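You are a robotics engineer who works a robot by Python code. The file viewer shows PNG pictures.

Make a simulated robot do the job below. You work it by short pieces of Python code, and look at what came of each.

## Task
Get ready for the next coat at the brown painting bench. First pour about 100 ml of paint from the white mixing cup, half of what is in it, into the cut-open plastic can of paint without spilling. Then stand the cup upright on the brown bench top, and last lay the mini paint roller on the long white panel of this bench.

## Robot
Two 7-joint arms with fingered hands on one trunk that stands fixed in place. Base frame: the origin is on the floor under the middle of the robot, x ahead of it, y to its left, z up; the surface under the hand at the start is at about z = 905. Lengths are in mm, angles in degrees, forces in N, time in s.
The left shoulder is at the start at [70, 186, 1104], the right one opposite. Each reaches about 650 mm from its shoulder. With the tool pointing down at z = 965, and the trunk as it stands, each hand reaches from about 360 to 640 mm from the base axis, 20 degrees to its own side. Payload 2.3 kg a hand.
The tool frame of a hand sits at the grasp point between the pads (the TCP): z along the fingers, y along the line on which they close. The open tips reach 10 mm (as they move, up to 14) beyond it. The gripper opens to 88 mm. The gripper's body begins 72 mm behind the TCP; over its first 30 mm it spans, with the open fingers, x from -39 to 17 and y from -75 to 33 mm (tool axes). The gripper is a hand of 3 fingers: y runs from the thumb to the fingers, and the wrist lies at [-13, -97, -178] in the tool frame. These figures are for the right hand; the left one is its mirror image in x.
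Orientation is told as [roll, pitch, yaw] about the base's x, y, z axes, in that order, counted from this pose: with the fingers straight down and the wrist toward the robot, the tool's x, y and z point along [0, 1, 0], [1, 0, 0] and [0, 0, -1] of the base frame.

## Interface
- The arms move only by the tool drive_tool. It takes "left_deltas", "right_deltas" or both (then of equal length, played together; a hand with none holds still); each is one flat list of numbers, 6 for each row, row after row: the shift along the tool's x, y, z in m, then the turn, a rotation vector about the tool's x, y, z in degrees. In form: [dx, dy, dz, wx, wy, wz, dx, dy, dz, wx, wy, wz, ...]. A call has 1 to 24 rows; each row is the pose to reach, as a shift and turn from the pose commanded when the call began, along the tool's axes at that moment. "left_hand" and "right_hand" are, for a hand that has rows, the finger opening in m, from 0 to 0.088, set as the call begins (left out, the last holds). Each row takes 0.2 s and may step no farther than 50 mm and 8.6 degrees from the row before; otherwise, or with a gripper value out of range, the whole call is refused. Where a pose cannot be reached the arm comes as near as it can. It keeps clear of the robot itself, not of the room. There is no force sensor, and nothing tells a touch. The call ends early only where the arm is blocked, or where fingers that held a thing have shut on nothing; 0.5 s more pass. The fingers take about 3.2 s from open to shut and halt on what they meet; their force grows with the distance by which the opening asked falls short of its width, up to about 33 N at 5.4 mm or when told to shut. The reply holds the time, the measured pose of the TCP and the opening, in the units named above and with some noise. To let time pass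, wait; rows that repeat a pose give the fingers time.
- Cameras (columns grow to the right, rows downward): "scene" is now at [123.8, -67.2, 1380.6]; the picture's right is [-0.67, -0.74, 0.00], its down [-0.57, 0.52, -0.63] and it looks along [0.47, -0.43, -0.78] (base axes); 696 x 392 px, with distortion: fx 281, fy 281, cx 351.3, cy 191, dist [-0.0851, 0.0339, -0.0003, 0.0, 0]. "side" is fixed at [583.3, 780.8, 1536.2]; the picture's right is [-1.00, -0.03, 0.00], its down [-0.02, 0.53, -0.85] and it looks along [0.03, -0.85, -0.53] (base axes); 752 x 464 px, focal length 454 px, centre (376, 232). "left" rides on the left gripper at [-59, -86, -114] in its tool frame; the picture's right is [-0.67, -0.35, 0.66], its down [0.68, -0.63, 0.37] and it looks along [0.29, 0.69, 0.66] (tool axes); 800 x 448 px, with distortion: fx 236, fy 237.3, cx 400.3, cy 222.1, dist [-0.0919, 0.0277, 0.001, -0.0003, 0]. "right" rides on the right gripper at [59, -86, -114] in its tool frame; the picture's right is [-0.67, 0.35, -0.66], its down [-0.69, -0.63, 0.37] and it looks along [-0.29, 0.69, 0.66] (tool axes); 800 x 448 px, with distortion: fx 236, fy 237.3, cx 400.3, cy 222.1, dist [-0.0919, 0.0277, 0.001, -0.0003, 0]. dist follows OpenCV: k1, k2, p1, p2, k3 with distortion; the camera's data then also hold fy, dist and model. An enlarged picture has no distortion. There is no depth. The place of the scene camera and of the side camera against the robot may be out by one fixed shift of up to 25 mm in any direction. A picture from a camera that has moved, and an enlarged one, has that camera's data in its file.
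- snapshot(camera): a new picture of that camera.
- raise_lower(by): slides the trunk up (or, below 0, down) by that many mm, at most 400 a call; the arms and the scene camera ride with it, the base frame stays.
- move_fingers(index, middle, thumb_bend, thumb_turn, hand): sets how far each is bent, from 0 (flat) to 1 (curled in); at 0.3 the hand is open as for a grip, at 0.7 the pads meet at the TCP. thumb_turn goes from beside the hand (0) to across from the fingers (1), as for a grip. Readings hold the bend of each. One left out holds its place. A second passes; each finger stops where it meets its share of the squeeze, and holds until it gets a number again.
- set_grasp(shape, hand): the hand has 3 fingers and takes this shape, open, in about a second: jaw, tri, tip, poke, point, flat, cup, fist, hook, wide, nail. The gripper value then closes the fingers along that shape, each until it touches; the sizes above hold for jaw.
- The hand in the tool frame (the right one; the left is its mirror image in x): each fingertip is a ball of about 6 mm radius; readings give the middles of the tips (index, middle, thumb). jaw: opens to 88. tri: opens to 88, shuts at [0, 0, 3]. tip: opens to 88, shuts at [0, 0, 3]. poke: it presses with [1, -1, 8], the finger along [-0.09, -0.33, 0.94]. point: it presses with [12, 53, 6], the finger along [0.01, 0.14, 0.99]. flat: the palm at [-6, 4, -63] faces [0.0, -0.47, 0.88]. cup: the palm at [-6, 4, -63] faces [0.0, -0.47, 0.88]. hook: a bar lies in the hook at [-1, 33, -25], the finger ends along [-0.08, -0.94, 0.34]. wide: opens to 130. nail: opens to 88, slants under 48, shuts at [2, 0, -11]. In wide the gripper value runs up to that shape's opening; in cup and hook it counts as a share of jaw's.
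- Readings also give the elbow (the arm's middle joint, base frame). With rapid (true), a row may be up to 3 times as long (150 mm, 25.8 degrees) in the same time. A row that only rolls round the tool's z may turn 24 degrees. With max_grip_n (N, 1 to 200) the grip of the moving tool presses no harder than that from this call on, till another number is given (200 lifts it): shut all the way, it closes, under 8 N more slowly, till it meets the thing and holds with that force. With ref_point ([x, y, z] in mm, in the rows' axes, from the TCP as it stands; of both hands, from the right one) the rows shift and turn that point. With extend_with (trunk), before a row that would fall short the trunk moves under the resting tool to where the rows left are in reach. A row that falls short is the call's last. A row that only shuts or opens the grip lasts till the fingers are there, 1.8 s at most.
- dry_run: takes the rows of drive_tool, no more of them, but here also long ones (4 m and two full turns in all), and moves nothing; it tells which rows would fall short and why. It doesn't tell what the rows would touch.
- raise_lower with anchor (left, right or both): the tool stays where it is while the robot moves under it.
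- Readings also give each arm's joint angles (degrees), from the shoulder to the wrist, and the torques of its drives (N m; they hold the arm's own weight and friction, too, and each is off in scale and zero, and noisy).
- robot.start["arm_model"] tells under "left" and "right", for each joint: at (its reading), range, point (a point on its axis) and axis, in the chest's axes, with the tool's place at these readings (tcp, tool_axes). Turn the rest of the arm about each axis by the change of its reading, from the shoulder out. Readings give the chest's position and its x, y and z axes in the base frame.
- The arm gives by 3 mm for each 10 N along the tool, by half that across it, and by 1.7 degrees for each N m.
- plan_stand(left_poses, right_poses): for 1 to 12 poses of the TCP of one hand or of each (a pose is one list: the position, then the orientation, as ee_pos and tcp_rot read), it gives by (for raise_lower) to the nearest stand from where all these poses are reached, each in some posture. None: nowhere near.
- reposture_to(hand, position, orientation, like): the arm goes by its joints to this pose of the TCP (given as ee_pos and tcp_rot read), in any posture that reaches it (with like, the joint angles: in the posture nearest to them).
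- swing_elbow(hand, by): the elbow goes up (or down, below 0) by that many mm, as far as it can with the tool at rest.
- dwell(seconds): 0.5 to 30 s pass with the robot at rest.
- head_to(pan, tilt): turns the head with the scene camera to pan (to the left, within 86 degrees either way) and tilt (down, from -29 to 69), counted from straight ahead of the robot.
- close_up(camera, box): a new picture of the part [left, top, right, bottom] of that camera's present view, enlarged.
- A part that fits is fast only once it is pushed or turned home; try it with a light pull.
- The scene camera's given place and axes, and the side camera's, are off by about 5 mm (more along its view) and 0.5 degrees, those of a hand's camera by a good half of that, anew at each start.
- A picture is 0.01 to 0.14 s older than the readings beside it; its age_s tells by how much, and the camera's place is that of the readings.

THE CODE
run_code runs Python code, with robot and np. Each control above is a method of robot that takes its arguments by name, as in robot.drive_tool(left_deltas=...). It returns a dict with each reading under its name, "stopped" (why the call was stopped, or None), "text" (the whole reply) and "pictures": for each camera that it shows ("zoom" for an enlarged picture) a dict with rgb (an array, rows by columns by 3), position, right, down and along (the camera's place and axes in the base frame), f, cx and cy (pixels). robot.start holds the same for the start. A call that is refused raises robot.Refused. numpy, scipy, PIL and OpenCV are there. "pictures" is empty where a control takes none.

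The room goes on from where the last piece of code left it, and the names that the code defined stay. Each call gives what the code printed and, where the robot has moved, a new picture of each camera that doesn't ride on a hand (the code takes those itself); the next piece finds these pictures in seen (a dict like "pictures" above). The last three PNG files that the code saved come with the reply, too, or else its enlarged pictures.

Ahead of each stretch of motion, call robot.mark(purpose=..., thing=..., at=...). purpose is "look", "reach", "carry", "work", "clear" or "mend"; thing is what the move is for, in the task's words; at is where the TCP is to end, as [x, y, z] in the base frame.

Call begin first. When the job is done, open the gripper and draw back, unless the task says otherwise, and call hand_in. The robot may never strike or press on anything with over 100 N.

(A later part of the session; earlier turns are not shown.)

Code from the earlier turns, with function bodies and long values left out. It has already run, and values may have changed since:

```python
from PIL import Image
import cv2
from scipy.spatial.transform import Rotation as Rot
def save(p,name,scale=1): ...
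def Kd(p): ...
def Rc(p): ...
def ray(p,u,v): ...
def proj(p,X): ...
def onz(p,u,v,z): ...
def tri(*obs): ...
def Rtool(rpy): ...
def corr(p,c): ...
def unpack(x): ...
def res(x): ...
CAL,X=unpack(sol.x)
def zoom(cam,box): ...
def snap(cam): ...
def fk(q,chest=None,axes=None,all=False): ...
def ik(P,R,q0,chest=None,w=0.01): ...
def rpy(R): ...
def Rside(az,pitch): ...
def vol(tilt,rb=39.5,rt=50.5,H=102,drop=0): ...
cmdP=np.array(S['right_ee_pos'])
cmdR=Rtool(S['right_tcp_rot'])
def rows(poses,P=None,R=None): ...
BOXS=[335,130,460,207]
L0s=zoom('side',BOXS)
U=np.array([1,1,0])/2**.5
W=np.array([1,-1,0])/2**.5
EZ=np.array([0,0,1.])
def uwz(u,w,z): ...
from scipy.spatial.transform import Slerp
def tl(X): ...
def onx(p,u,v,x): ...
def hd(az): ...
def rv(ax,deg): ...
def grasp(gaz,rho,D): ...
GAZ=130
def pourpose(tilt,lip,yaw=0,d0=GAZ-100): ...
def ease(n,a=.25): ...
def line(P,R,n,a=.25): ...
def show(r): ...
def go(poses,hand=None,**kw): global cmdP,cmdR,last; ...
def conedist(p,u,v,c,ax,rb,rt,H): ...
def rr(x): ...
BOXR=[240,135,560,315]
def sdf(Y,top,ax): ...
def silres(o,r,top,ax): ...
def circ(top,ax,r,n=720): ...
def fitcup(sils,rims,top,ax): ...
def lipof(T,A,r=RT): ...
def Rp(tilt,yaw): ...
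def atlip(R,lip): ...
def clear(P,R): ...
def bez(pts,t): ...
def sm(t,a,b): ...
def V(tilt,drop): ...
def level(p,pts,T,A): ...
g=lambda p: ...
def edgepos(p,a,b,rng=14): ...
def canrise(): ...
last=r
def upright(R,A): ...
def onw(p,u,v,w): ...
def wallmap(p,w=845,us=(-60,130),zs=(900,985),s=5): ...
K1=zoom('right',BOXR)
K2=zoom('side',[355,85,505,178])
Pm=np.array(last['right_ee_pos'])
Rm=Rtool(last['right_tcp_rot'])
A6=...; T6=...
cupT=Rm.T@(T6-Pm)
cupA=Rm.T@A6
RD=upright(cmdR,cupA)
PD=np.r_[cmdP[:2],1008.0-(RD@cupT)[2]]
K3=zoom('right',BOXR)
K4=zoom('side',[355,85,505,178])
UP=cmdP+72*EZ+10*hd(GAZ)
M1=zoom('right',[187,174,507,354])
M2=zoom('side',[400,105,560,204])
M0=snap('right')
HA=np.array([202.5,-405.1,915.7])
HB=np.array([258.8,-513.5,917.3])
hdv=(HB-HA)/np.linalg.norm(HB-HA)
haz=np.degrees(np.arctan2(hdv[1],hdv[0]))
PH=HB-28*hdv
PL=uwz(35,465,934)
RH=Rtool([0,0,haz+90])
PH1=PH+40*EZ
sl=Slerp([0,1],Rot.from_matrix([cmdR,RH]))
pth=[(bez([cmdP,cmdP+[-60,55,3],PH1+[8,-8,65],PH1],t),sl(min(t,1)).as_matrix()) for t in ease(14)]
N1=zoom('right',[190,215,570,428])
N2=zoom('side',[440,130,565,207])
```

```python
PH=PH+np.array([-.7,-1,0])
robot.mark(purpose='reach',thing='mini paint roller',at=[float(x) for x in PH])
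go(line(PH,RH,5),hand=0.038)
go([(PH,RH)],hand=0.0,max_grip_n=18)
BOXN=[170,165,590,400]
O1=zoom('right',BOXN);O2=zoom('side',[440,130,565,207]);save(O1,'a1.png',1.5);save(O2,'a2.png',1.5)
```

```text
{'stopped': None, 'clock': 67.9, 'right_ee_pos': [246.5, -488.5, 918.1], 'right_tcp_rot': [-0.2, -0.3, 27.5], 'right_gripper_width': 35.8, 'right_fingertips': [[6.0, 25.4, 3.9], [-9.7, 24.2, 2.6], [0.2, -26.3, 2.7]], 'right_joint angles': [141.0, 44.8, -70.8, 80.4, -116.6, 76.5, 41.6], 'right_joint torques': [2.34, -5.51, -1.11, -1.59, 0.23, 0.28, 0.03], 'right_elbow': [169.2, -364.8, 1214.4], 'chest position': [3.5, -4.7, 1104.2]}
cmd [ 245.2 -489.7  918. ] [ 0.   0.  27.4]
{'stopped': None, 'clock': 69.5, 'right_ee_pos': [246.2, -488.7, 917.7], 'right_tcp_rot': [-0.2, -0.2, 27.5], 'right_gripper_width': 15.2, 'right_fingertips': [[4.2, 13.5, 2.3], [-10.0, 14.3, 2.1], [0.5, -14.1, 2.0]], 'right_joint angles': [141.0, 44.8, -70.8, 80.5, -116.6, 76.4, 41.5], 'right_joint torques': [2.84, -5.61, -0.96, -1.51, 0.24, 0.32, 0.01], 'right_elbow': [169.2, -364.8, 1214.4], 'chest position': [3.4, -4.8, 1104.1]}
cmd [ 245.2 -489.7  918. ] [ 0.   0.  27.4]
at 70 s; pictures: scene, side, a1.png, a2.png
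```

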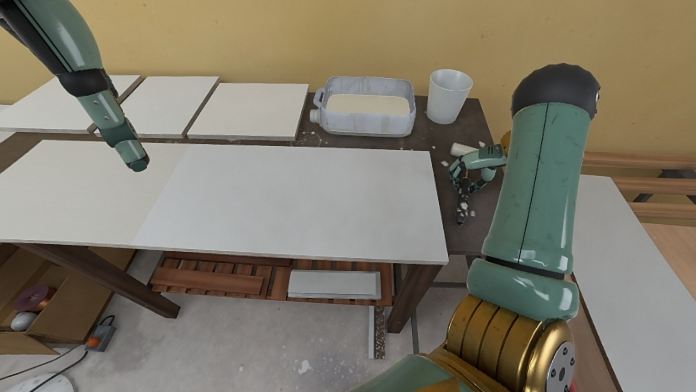

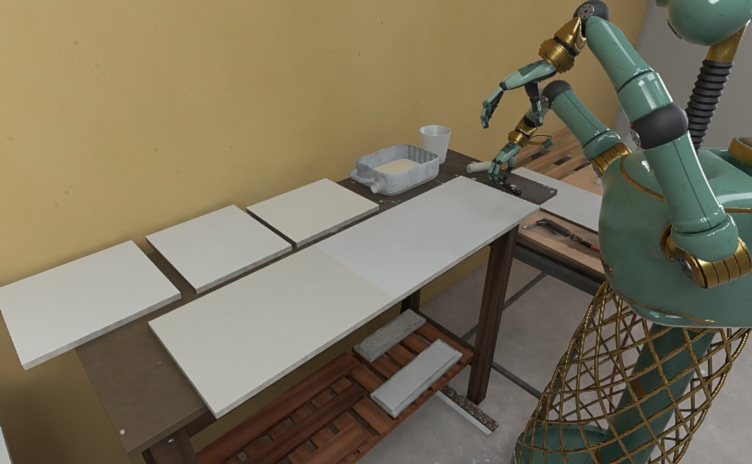

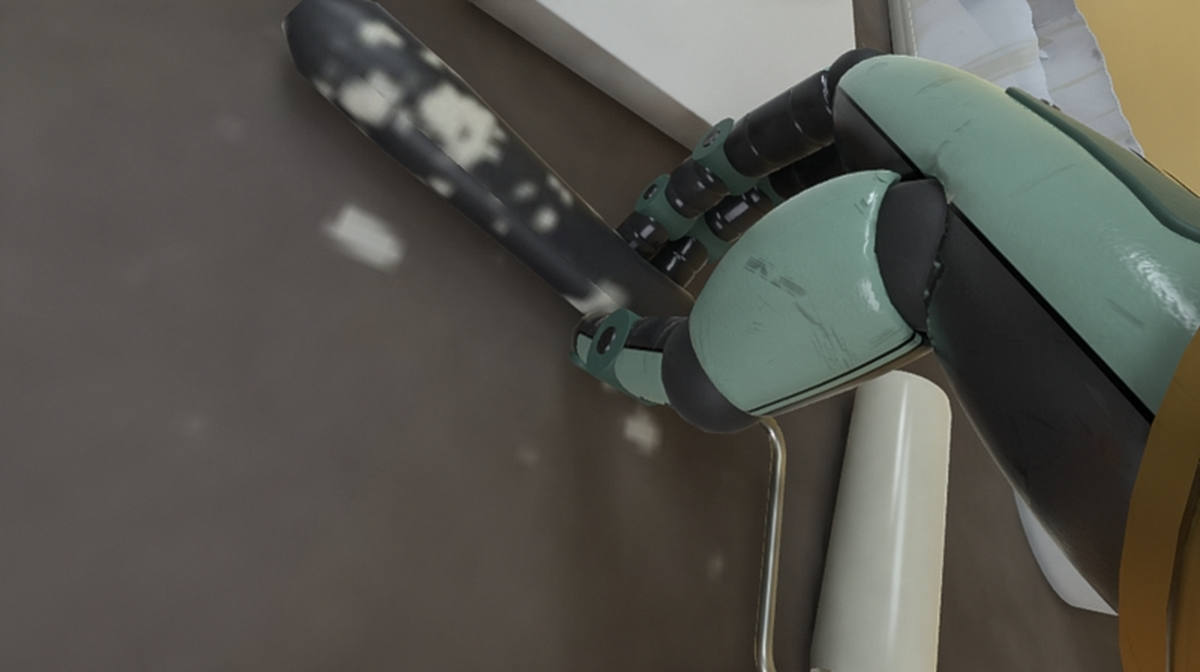

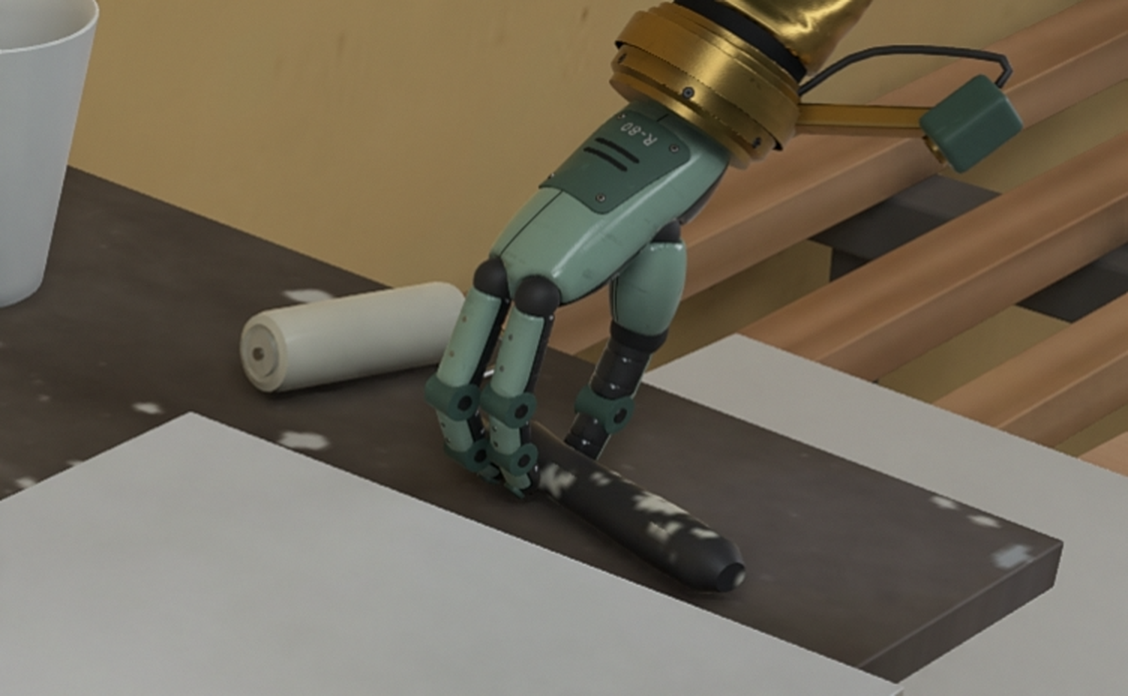

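```python
PL=uwz(35,470,933);RL=Rtool([0,0,haz+90+38])
sl=Slerp([0,1],Rot.from_matrix([cmdR,RL]))
pth=[(bez([cmdP,cmdP+60*EZ,cmdP+85*EZ,PL+60*EZ,PL+35*EZ,PL],t),sl(sm(t,.15,.85)).as_matrix()) for t in ease(20,.3)]
d=robot.dry_run(right_deltas=rows(pth))['text'];print(d);assert 'every row' in d
robot.mark(purpose='carry',thing='mini paint roller',at=[float(x) for x in PL])
go(pth)
O3=zoom('right',BOXN);O4=zoom('side',[395,140,555,239]);save(O3,'a1.png',1.5);save(O4,'a2.png',1.5)
```

```text
every row is in reach
right fingertips at the last pose, as now bent (base frame): [[359.0, -293.0, 930.0], [371.0, -297.0, 930.0], [351.0, -319.0, 931.0]]
clock: 73.0
left_ee_pos: [361.7, -46.8, 1245.9]
left_tcp_rot: [0.1, 0.2, -0.1]
left_gripper_width: 87.7
left_shape: jaw
left_bend: [0.3, 0.3, 0.3, 0.97]
left_fingertips: [[-4.4, 48.5, 2.4], [8.2, 49.8, 3.3], [-0.3, -50.6, 1.3]]
left_joint angles: [149.8, -11.9, 89.6, 38.1, 108.0, 104.1, -127.8]
left_joint torques: [3.75, 3.06, 0.77, -1.4, -0.17, -0.32, 0.09]
left_elbow: [180.0, 118.2, 1293.8]
right_ee_pos: [355.2, -308.9, 952.3]
right_tcp_rot: [0.2, 0.1, 65.6]
right_gripper_width: 0.0
right_shape: jaw
right_bend: [0.7, 0.7, 0.7, 1.0]
right_fingertips: [[5.1, 5.7, 2.8], [-8.9, 4.6, 3.3], [-0.6, -4.5, 3.4]]
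right_joint angles: [135.0, 10.5, -47.7, 94.8, -118.5, 78.8, 36.5]
right_joint torques: [5.05, -2.44, -1.29, -1.34, 0.19, 0.34, 0.0]
right_elbow: [236.8, -241.5, 1248.5]
right joints allow a turn about the tool's z of: [80.0, -150.0]
trunk travel left (down, up): [-662.0, 178.0]
chest position: [4.8, -1.8, 1104.6]
chest axes: [[1.0, 0.0, -0.0044], [0.0, 1.0, 0.0027], [0.0044, -0.0027, 1.0]]
head pan, tilt: [-42.4, 50.7]
stopped in row 16 (right hand): the held thing left the tool; the commanded pose is now the measured one
{'stopped': 'stopped in row 16 (right hand): the held thing left the tool; the commanded pose is now the measured one', 'clock': 73.0, 'right_ee_pos': [355.2, -308.9, 952.3], 'right_tcp_rot': [0.2, 0.1, 65.6], 'right_gripper_width': 0.0, 'right_fingertips': [[5.1, 5.7, 2.8], [-8.9, 4.6, 3.3], [-0.6, -4.5, 3.4]], 'right_joint angles': [135.0, 10.5, -47.7, 94.8, -118.5, 78.8, 36.5], 'right_joint torques': [5.05, -2.44, -1.29, -1.34, 0.19, 0.34, 0.0], 'right_elbow': [236.8, -241.5, 1248.5], 'chest position': [4.8, -1.8, 1104.6]}
cmd [ 355.2 -308.9  952.3] [ 0.2  0.1 65.6]
at 73 s; pictures: scene, side, a1.png, a2.png
```

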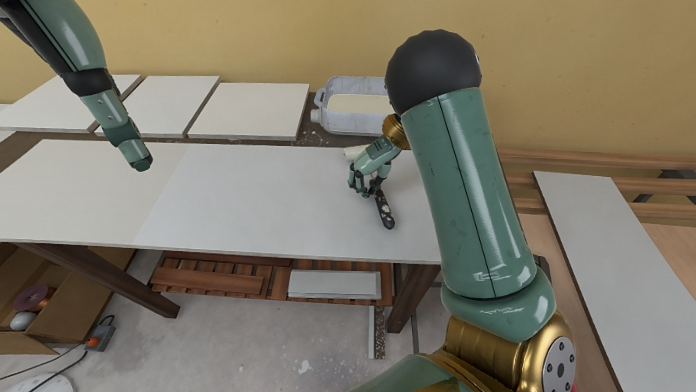

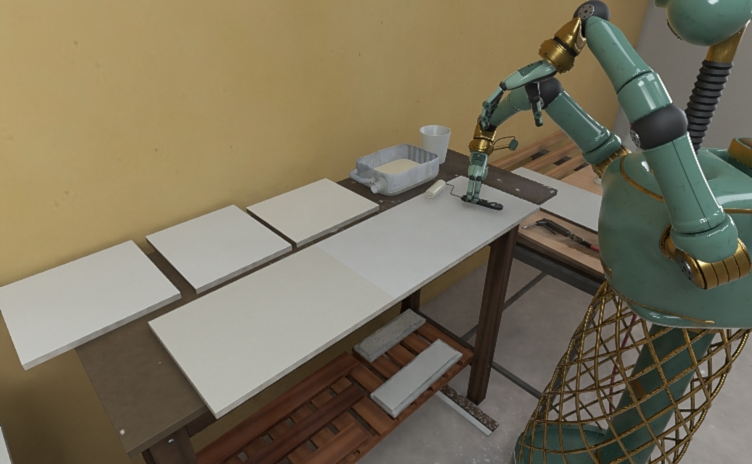

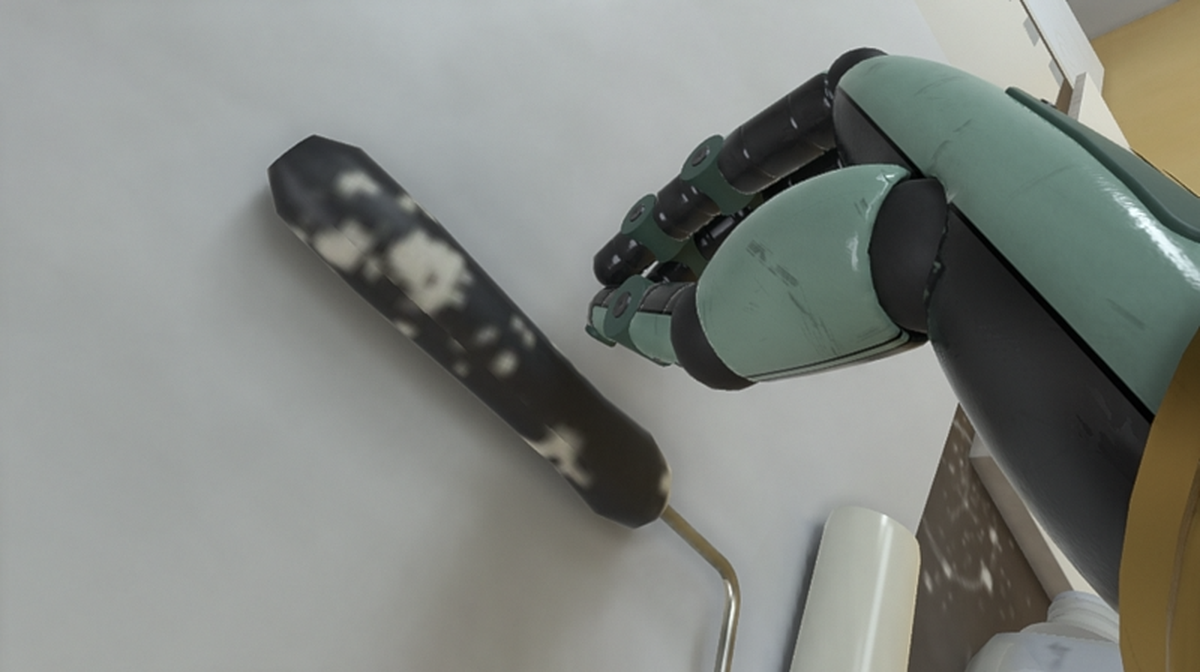

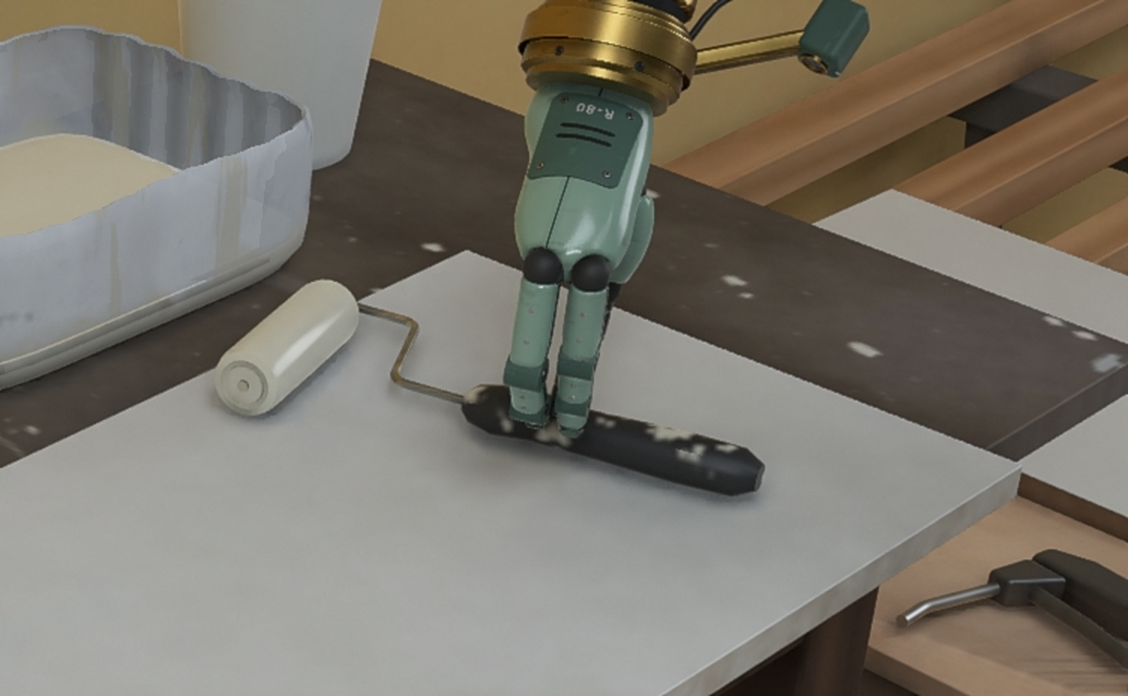

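```python
O5=zoom('right',[170,165,650,435]);O6=zoom('scene',[300,130,490,237]);O7=snap('right')
save(O7,'a1.png',1.5);save(O6,'a2.png',2)
for n,uv,z in(('sleeve free end',(243,385),937),('sleeve wire end',(345,305),937),('handle front',(463,400),932),('handle end',(760,477),931)):
    Y=onz(O4,uv[0]/1.5,uv[1]/1.5,z);print(n,Y,round(Y@U),round(Y@W))
print('panel w',X['A']@W,X['B']@W,'u',X['A']@U)
print(tri((O4,463/1.5,400/1.5),(O3,661/1.5,508/1.5)),tri((O4,760/1.5,477/1.5),(O3,290/1.5,153/1.5)))
```

```text
sleeve free end [ 472.5 -351.6  937. ] 85 583
sleeve wire end [ 424.7 -425.9  937. ] -1 602
handle front [ 384.7 -351.4  932. ] 24 520
handle end [ 278.9 -293.6  931. ] -10 405
panel w 620.8029440056472 349.91707462457464 u -111.87979113817667
(array([ 385.3, -356.4,  931. ]), array([2., 2.])) (array([ 279.5, -296.5,  929.6]), array([1.4, 1.4]))
at 73 s; pictures: a1.png, a2.png
```

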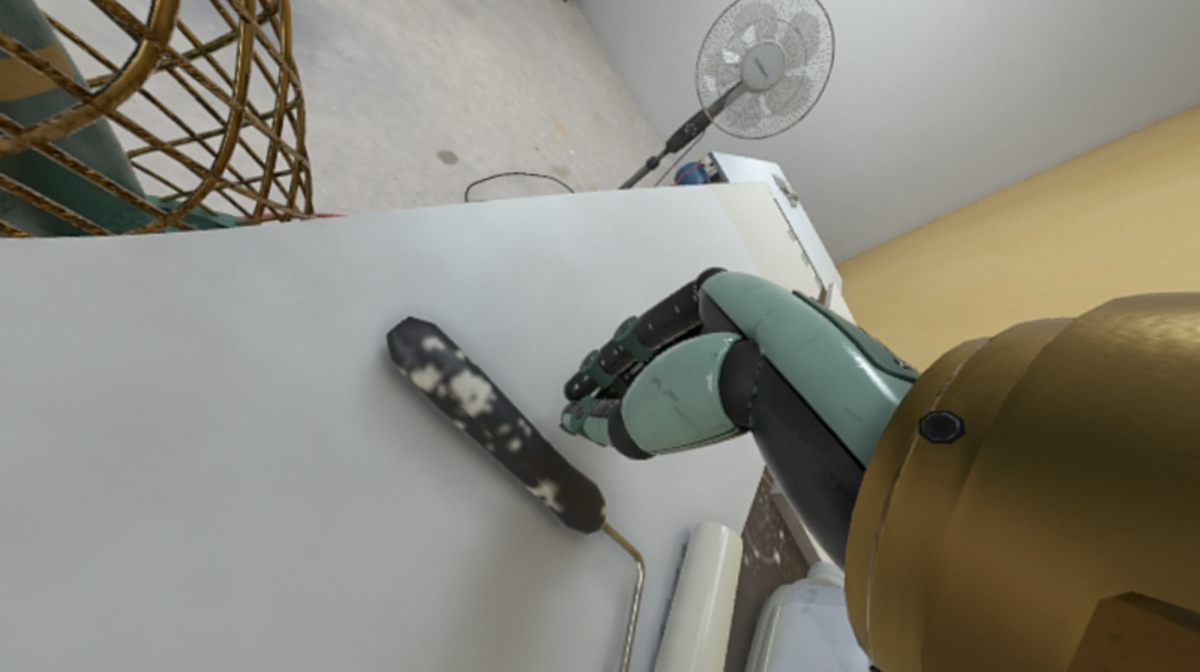

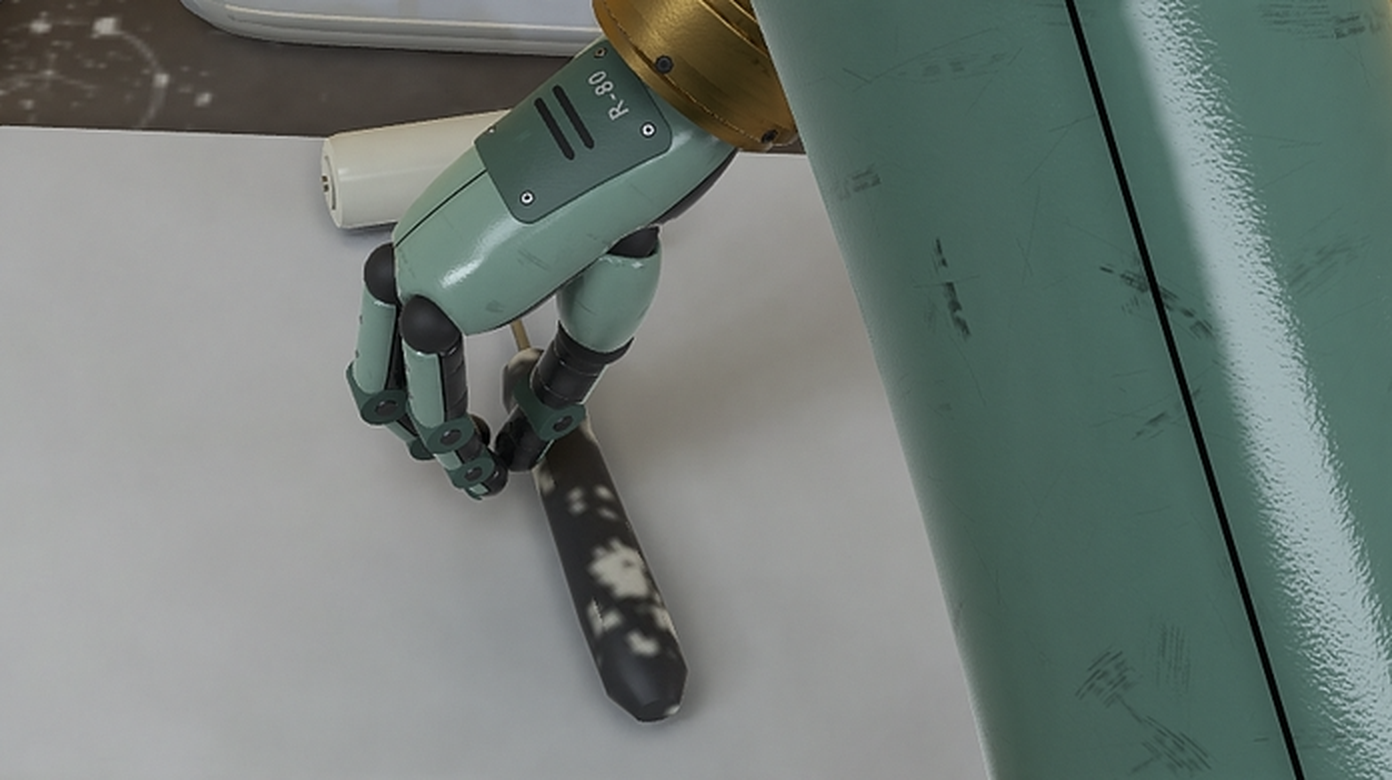

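```python
HB2=np.array([385.0,-356.0,931.5]);HA2=np.array([279.5,-296.3,930.]);hv=(HB2-HA2)/np.linalg.norm(HB2-HA2)
RH2=Rtool([0,0,np.degrees(np.arctan2(hv[1],hv[0]))+90-2]);PH2=HB2-22*hv;PH2[2]=931
robot.mark(purpose='mend',thing='mini paint roller',at=[float(x) for x in PH2])
go(line(PH2+26*EZ,RH2,6),hand=0.040)
assert last['right_gripper_width']>34
go(line(PH2,RH2,4))
go([(PH2,RH2)],hand=0.0,max_grip_n=25)
O1=zoom('right',BOXN);O2=zoom('side',[395,140,555,239]);save(O1,'a1.png',1.5);save(O2,'a2.png',1.5)
```

```text
{'stopped': None, 'clock': 74.7, 'right_ee_pos': [365.6, -345.2, 957.3], 'right_tcp_rot': [0.0, -0.1, 58.7], 'right_gripper_width': 39.5, 'right_fingertips': [[5.4, 25.1, 3.9], [-9.4, 26.3, 3.0], [0.8, -27.0, 1.9]], 'right_joint angles': [132.8, 15.9, -50.7, 86.2, -117.2, 80.7, 42.6], 'right_joint torques': [4.97, -2.99, -1.35, -1.41, 0.11, 0.42, 0.02], 'right_elbow': [239.2, -266.1, 1238.7], 'chest position': [4.6, -2.2, 1104.6]}
cmd [ 365.9 -345.2  957. ] [ 0.   0.  58.5]
{'stopped': None, 'clock': 75.9, 'right_ee_pos': [367.0, -346.0, 931.5], 'right_tcp_rot': [0.0, -0.2, 58.7], 'right_gripper_width': 39.5, 'right_fingertips': [[5.4, 25.1, 3.9], [-9.4, 26.3, 3.0], [0.8, -27.0, 1.9]], 'right_joint angles': [129.3, 17.7, -48.5, 86.5, -115.2, 78.0, 39.6], 'right_joint torques': [4.8, -2.35, -1.14, -1.36, 0.22, 0.28, 0.02], 'right_elbow': [244.3, -271.0, 1227.9], 'chest position': [4.7, -2.2, 1104.6]}
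cmd [ 365.9 -345.2  931. ] [ 0.   0.  58.5]
{'stopped': None, 'clock': 77.6, 'right_ee_pos': [367.1, -346.1, 931.5], 'right_tcp_rot': [0.0, -0.1, 58.7], 'right_gripper_width': 14.0, 'right_fingertips': [[3.2, 10.9, 2.9], [-9.3, 13.5, 3.1], [-0.1, -15.6, 2.6]], 'right_joint angles': [129.3, 17.6, -48.5, 86.6, -115.2, 77.9, 39.6], 'right_joint torques': [5.35, -3.02, -1.23, -1.49, 0.23, 0.39, 0.03], 'right_elbow': [244.3, -271.0, 1227.9], 'chest position': [4.9, -3.2, 1103.8]}
cmd [ 365.9 -345.2  931. ] [ 0.   0.  58.5]
at 78 s; pictures: scene, side, a1.png, a2.png
```

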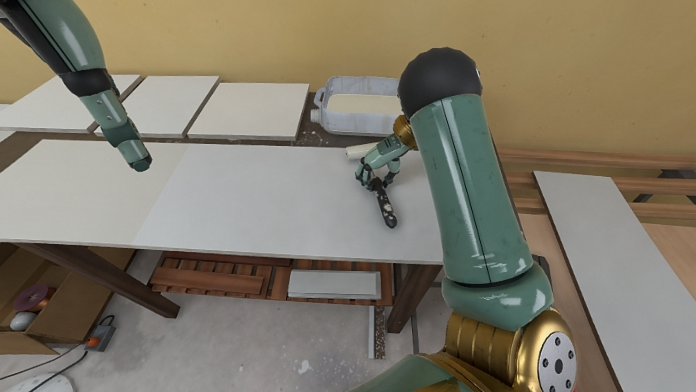

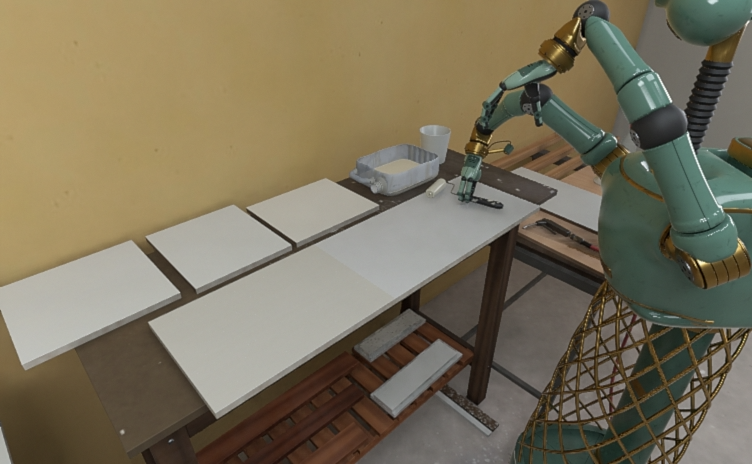

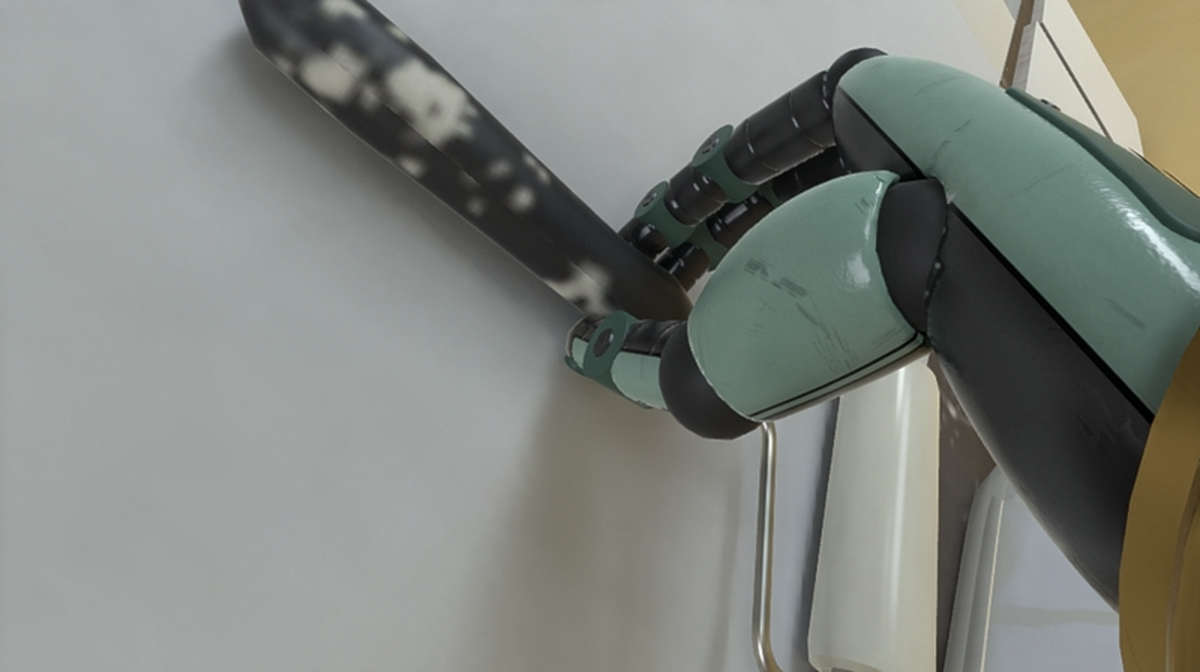

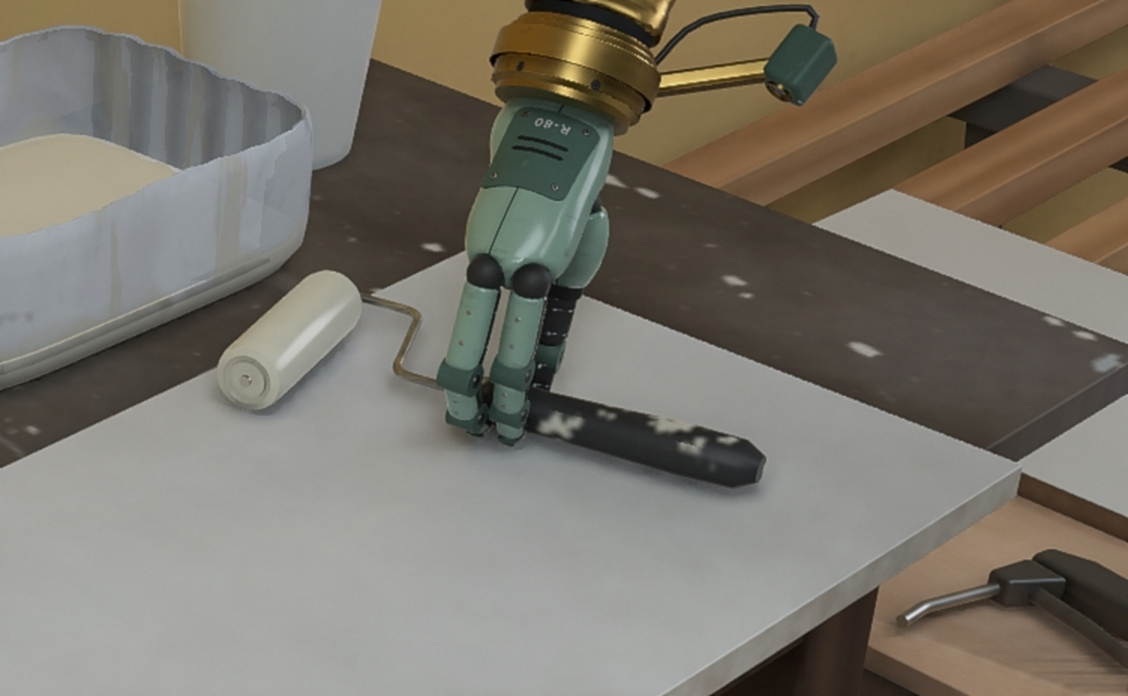

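```python
PL=cmdP-33*W+10*U;PL[2]=930;RL=rv(EZ,6)@cmdR
sl=Slerp([0,1],Rot.from_matrix([cmdR,RL]))
pth=[(bez([cmdP,cmdP+17*EZ,PL+17*EZ,PL],t),sl(sm(t,0,1)).as_matrix()) for t in ease(8,.3)]
robot.mark(purpose='mend',thing='mini paint roller',at=[float(x) for x in PL])
go(pth)
O3=zoom('right',BOXN);O4=zoom('side',[395,140,555,239]);save(O3,'a1.png',1.5);save(O4,'a2.png',1.5)
```

```text
{'stopped': None, 'clock': 79.5, 'right_ee_pos': [350.0, -314.9, 930.5], 'right_tcp_rot': [0.0, -0.2, 64.3], 'right_gripper_width': 13.1, 'right_fingertips': [[3.2, 10.9, 2.9], [-10.0, 12.4, 2.6], [-0.1, -15.6, 2.6]], 'right_joint angles': [132.0, 12.8, -47.3, 95.9, -116.1, 76.6, 32.9], 'right_joint torques': [4.53, -1.78, -1.28, -1.73, 0.12, 0.35, 0.01], 'right_elbow': [240.2, -252.4, 1236.1], 'chest position': [4.8, -2.8, 1103.8]}
cmd [ 349.6 -314.8  930. ] [ 0.   0.  64.5]
at 80 s; pictures: scene, side, a1.png, a2.png
```

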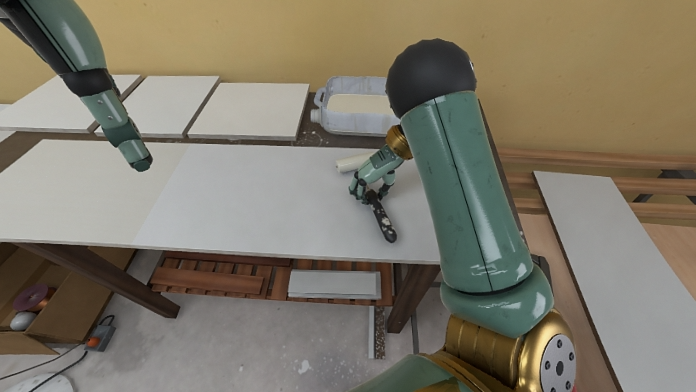

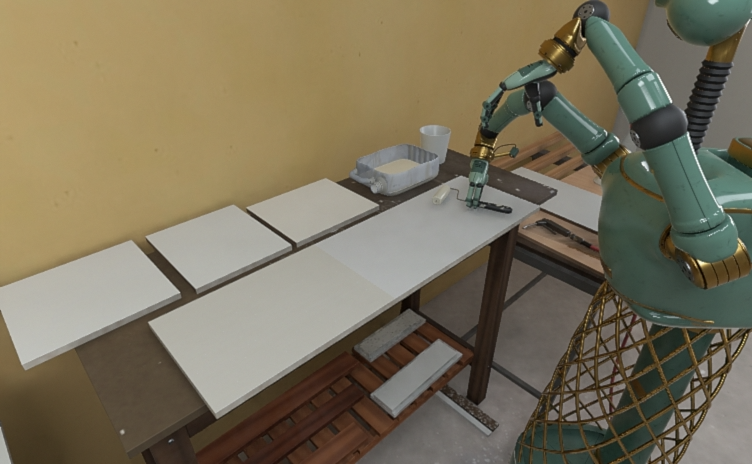

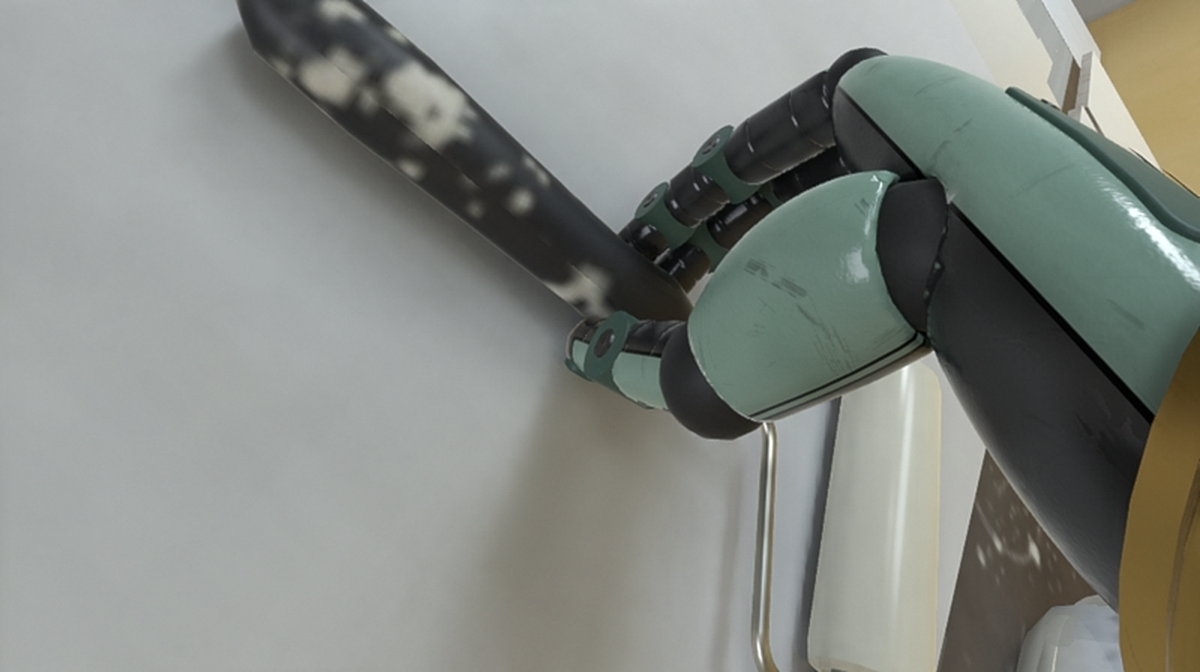

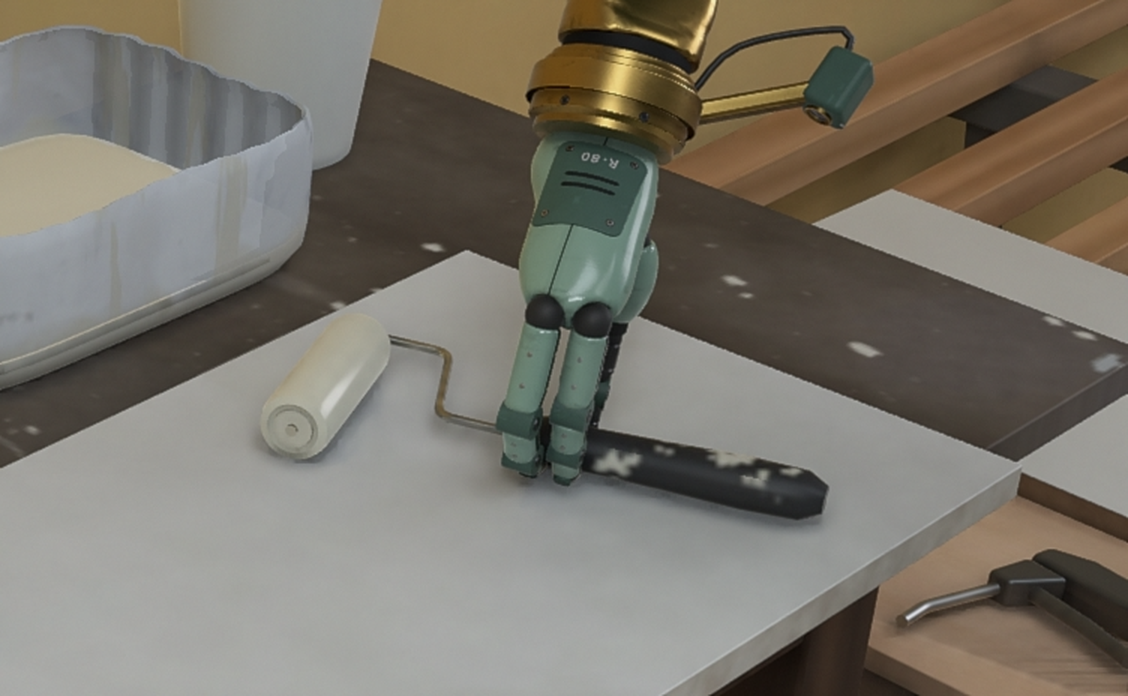

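```python
UP=cmdP+130*EZ-20*U
robot.mark(purpose='clear',thing='mini paint roller',at=[float(x) for x in UP])
go([(cmdP,cmdR)],hand=0.040)
go([(bez([cmdP,cmdP+80*EZ,UP],t),cmdR) for t in ease(8)],hand=0.088)
Q1=zoom('side',[335,110,565,252]);Q2=snap('right');save(Q1,'a1.png',2);save(Q2,'a2.png',1.5)
L6=zoom('side',BOXS);print((edgepos(L0s,(265,226),(370,188))-edgepos(L6,(265,226),(370,188)))/1.69)
```

```text
{'stopped': None, 'clock': 81.0, 'right_ee_pos': [349.9, -314.7, 930.1], 'right_tcp_rot': [0.0, -0.1, 64.3], 'right_gripper_width': 41.3, 'right_fingertips': [[4.3, 26.5, 3.6], [-8.9, 25.6, 2.6], [-0.4, -25.9, 2.6]], 'right_joint angles': [131.9, 12.8, -47.2, 95.9, -116.1, 76.5, 32.9], 'right_joint torques': [4.78, -2.05, -1.26, -1.39, 0.11, 0.35, 0.01], 'right_elbow': [245.8, -254.2, 1238.5], 'chest position': [4.7, -2.9, 1104.5]}
cmd [ 349.6 -314.8  930. ] [ 0.   0.  64.5]
{'stopped': None, 'clock': 82.8, 'right_ee_pos': [335.9, -330.9, 1059.8], 'right_tcp_rot': [0.0, -0.1, 64.3], 'right_gripper_width': 87.7, 'right_fingertips': [[4.0, 49.6, 2.2], [-9.8, 50.1, 4.0], [0.3, -50.0, 0.6]], 'right_joint angles': [146.7, 7.8, -59.4, 85.2, -126.0, 96.6, 47.9], 'right_joint torques': [3.96, -2.29, -1.09, -1.83, 0.25, 0.28, 0.03], 'right_elbow': [202.1, -240.6, 1284.8], 'chest position': [4.2, -3.0, 1104.5]}
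cmd [ 335.4 -328.9 1060. ] [ 0.   0.  64.5]
2.6627218934911148
at 83 s; pictures: scene, side, a1.png, a2.png
```

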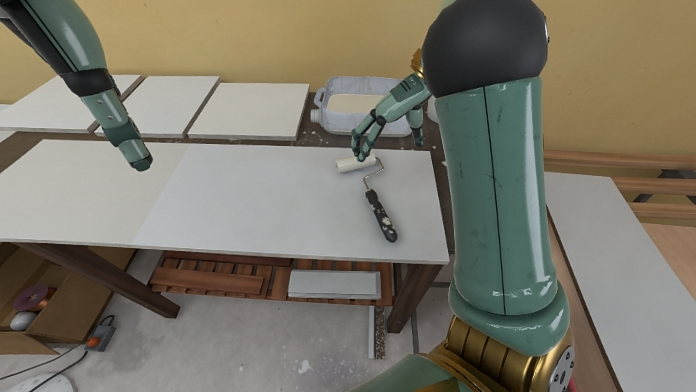

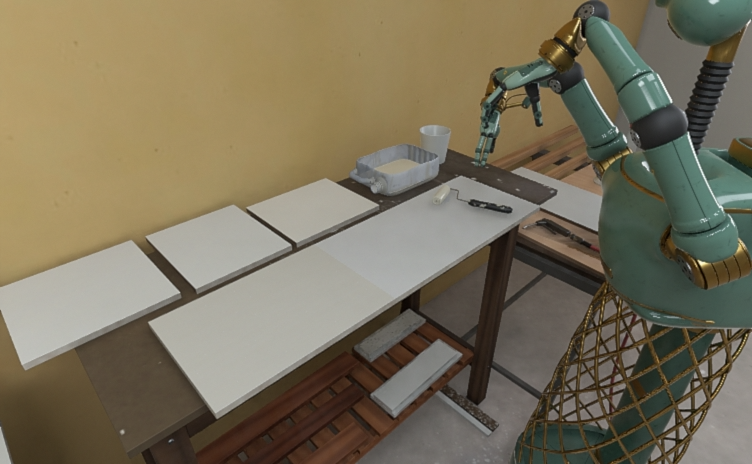

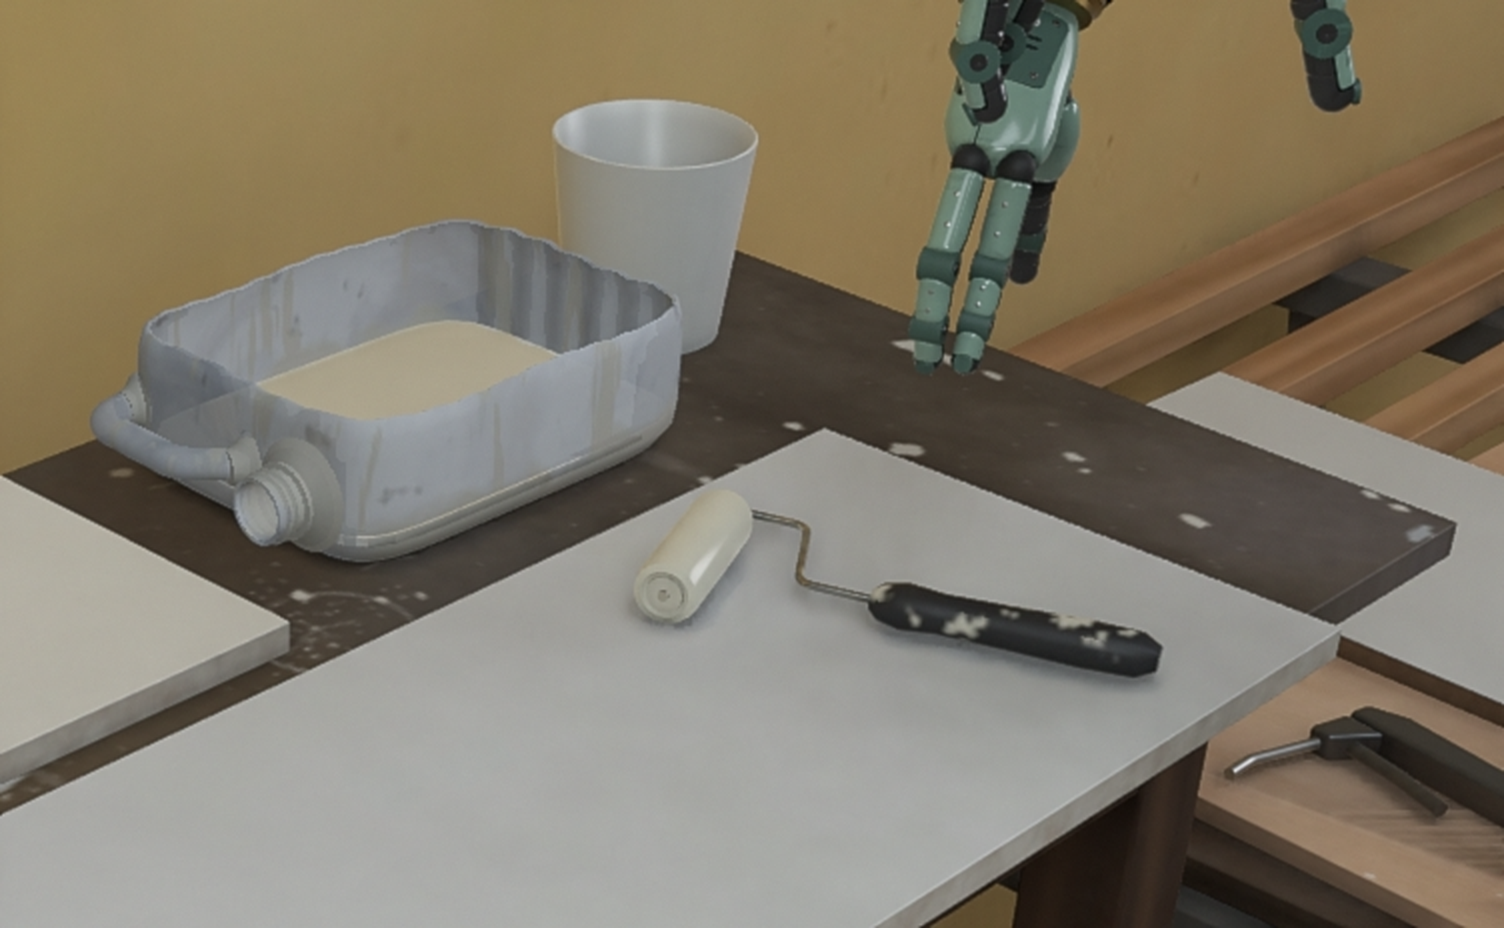

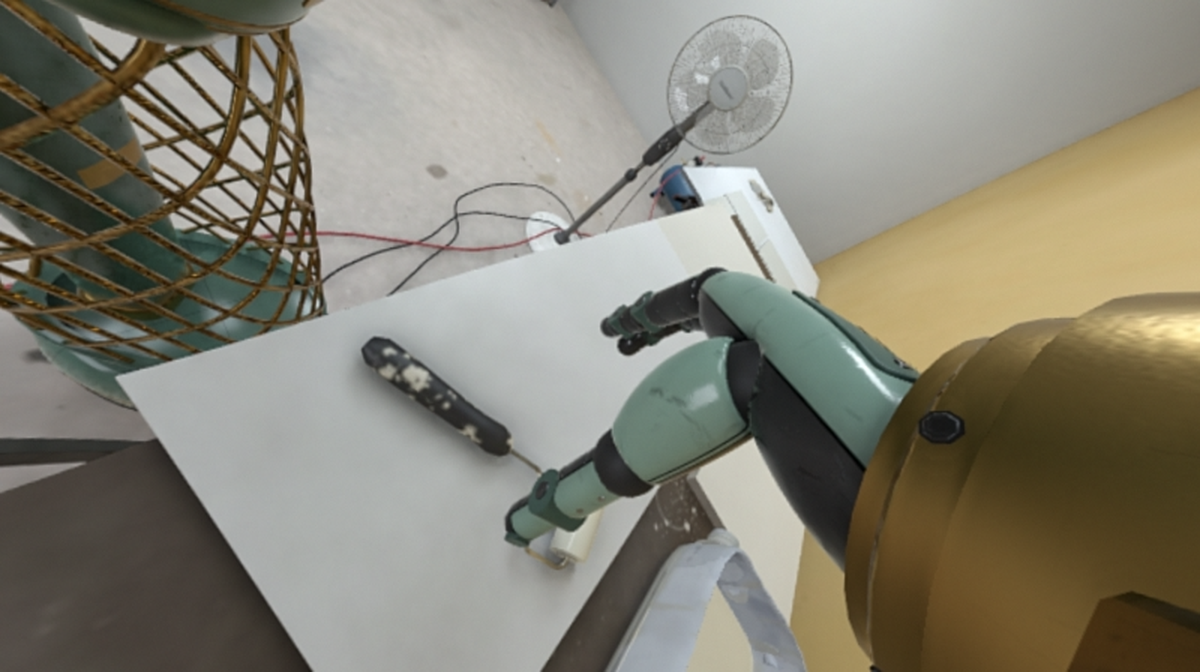

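Request:
hand_in()

```text
Handed in.
```

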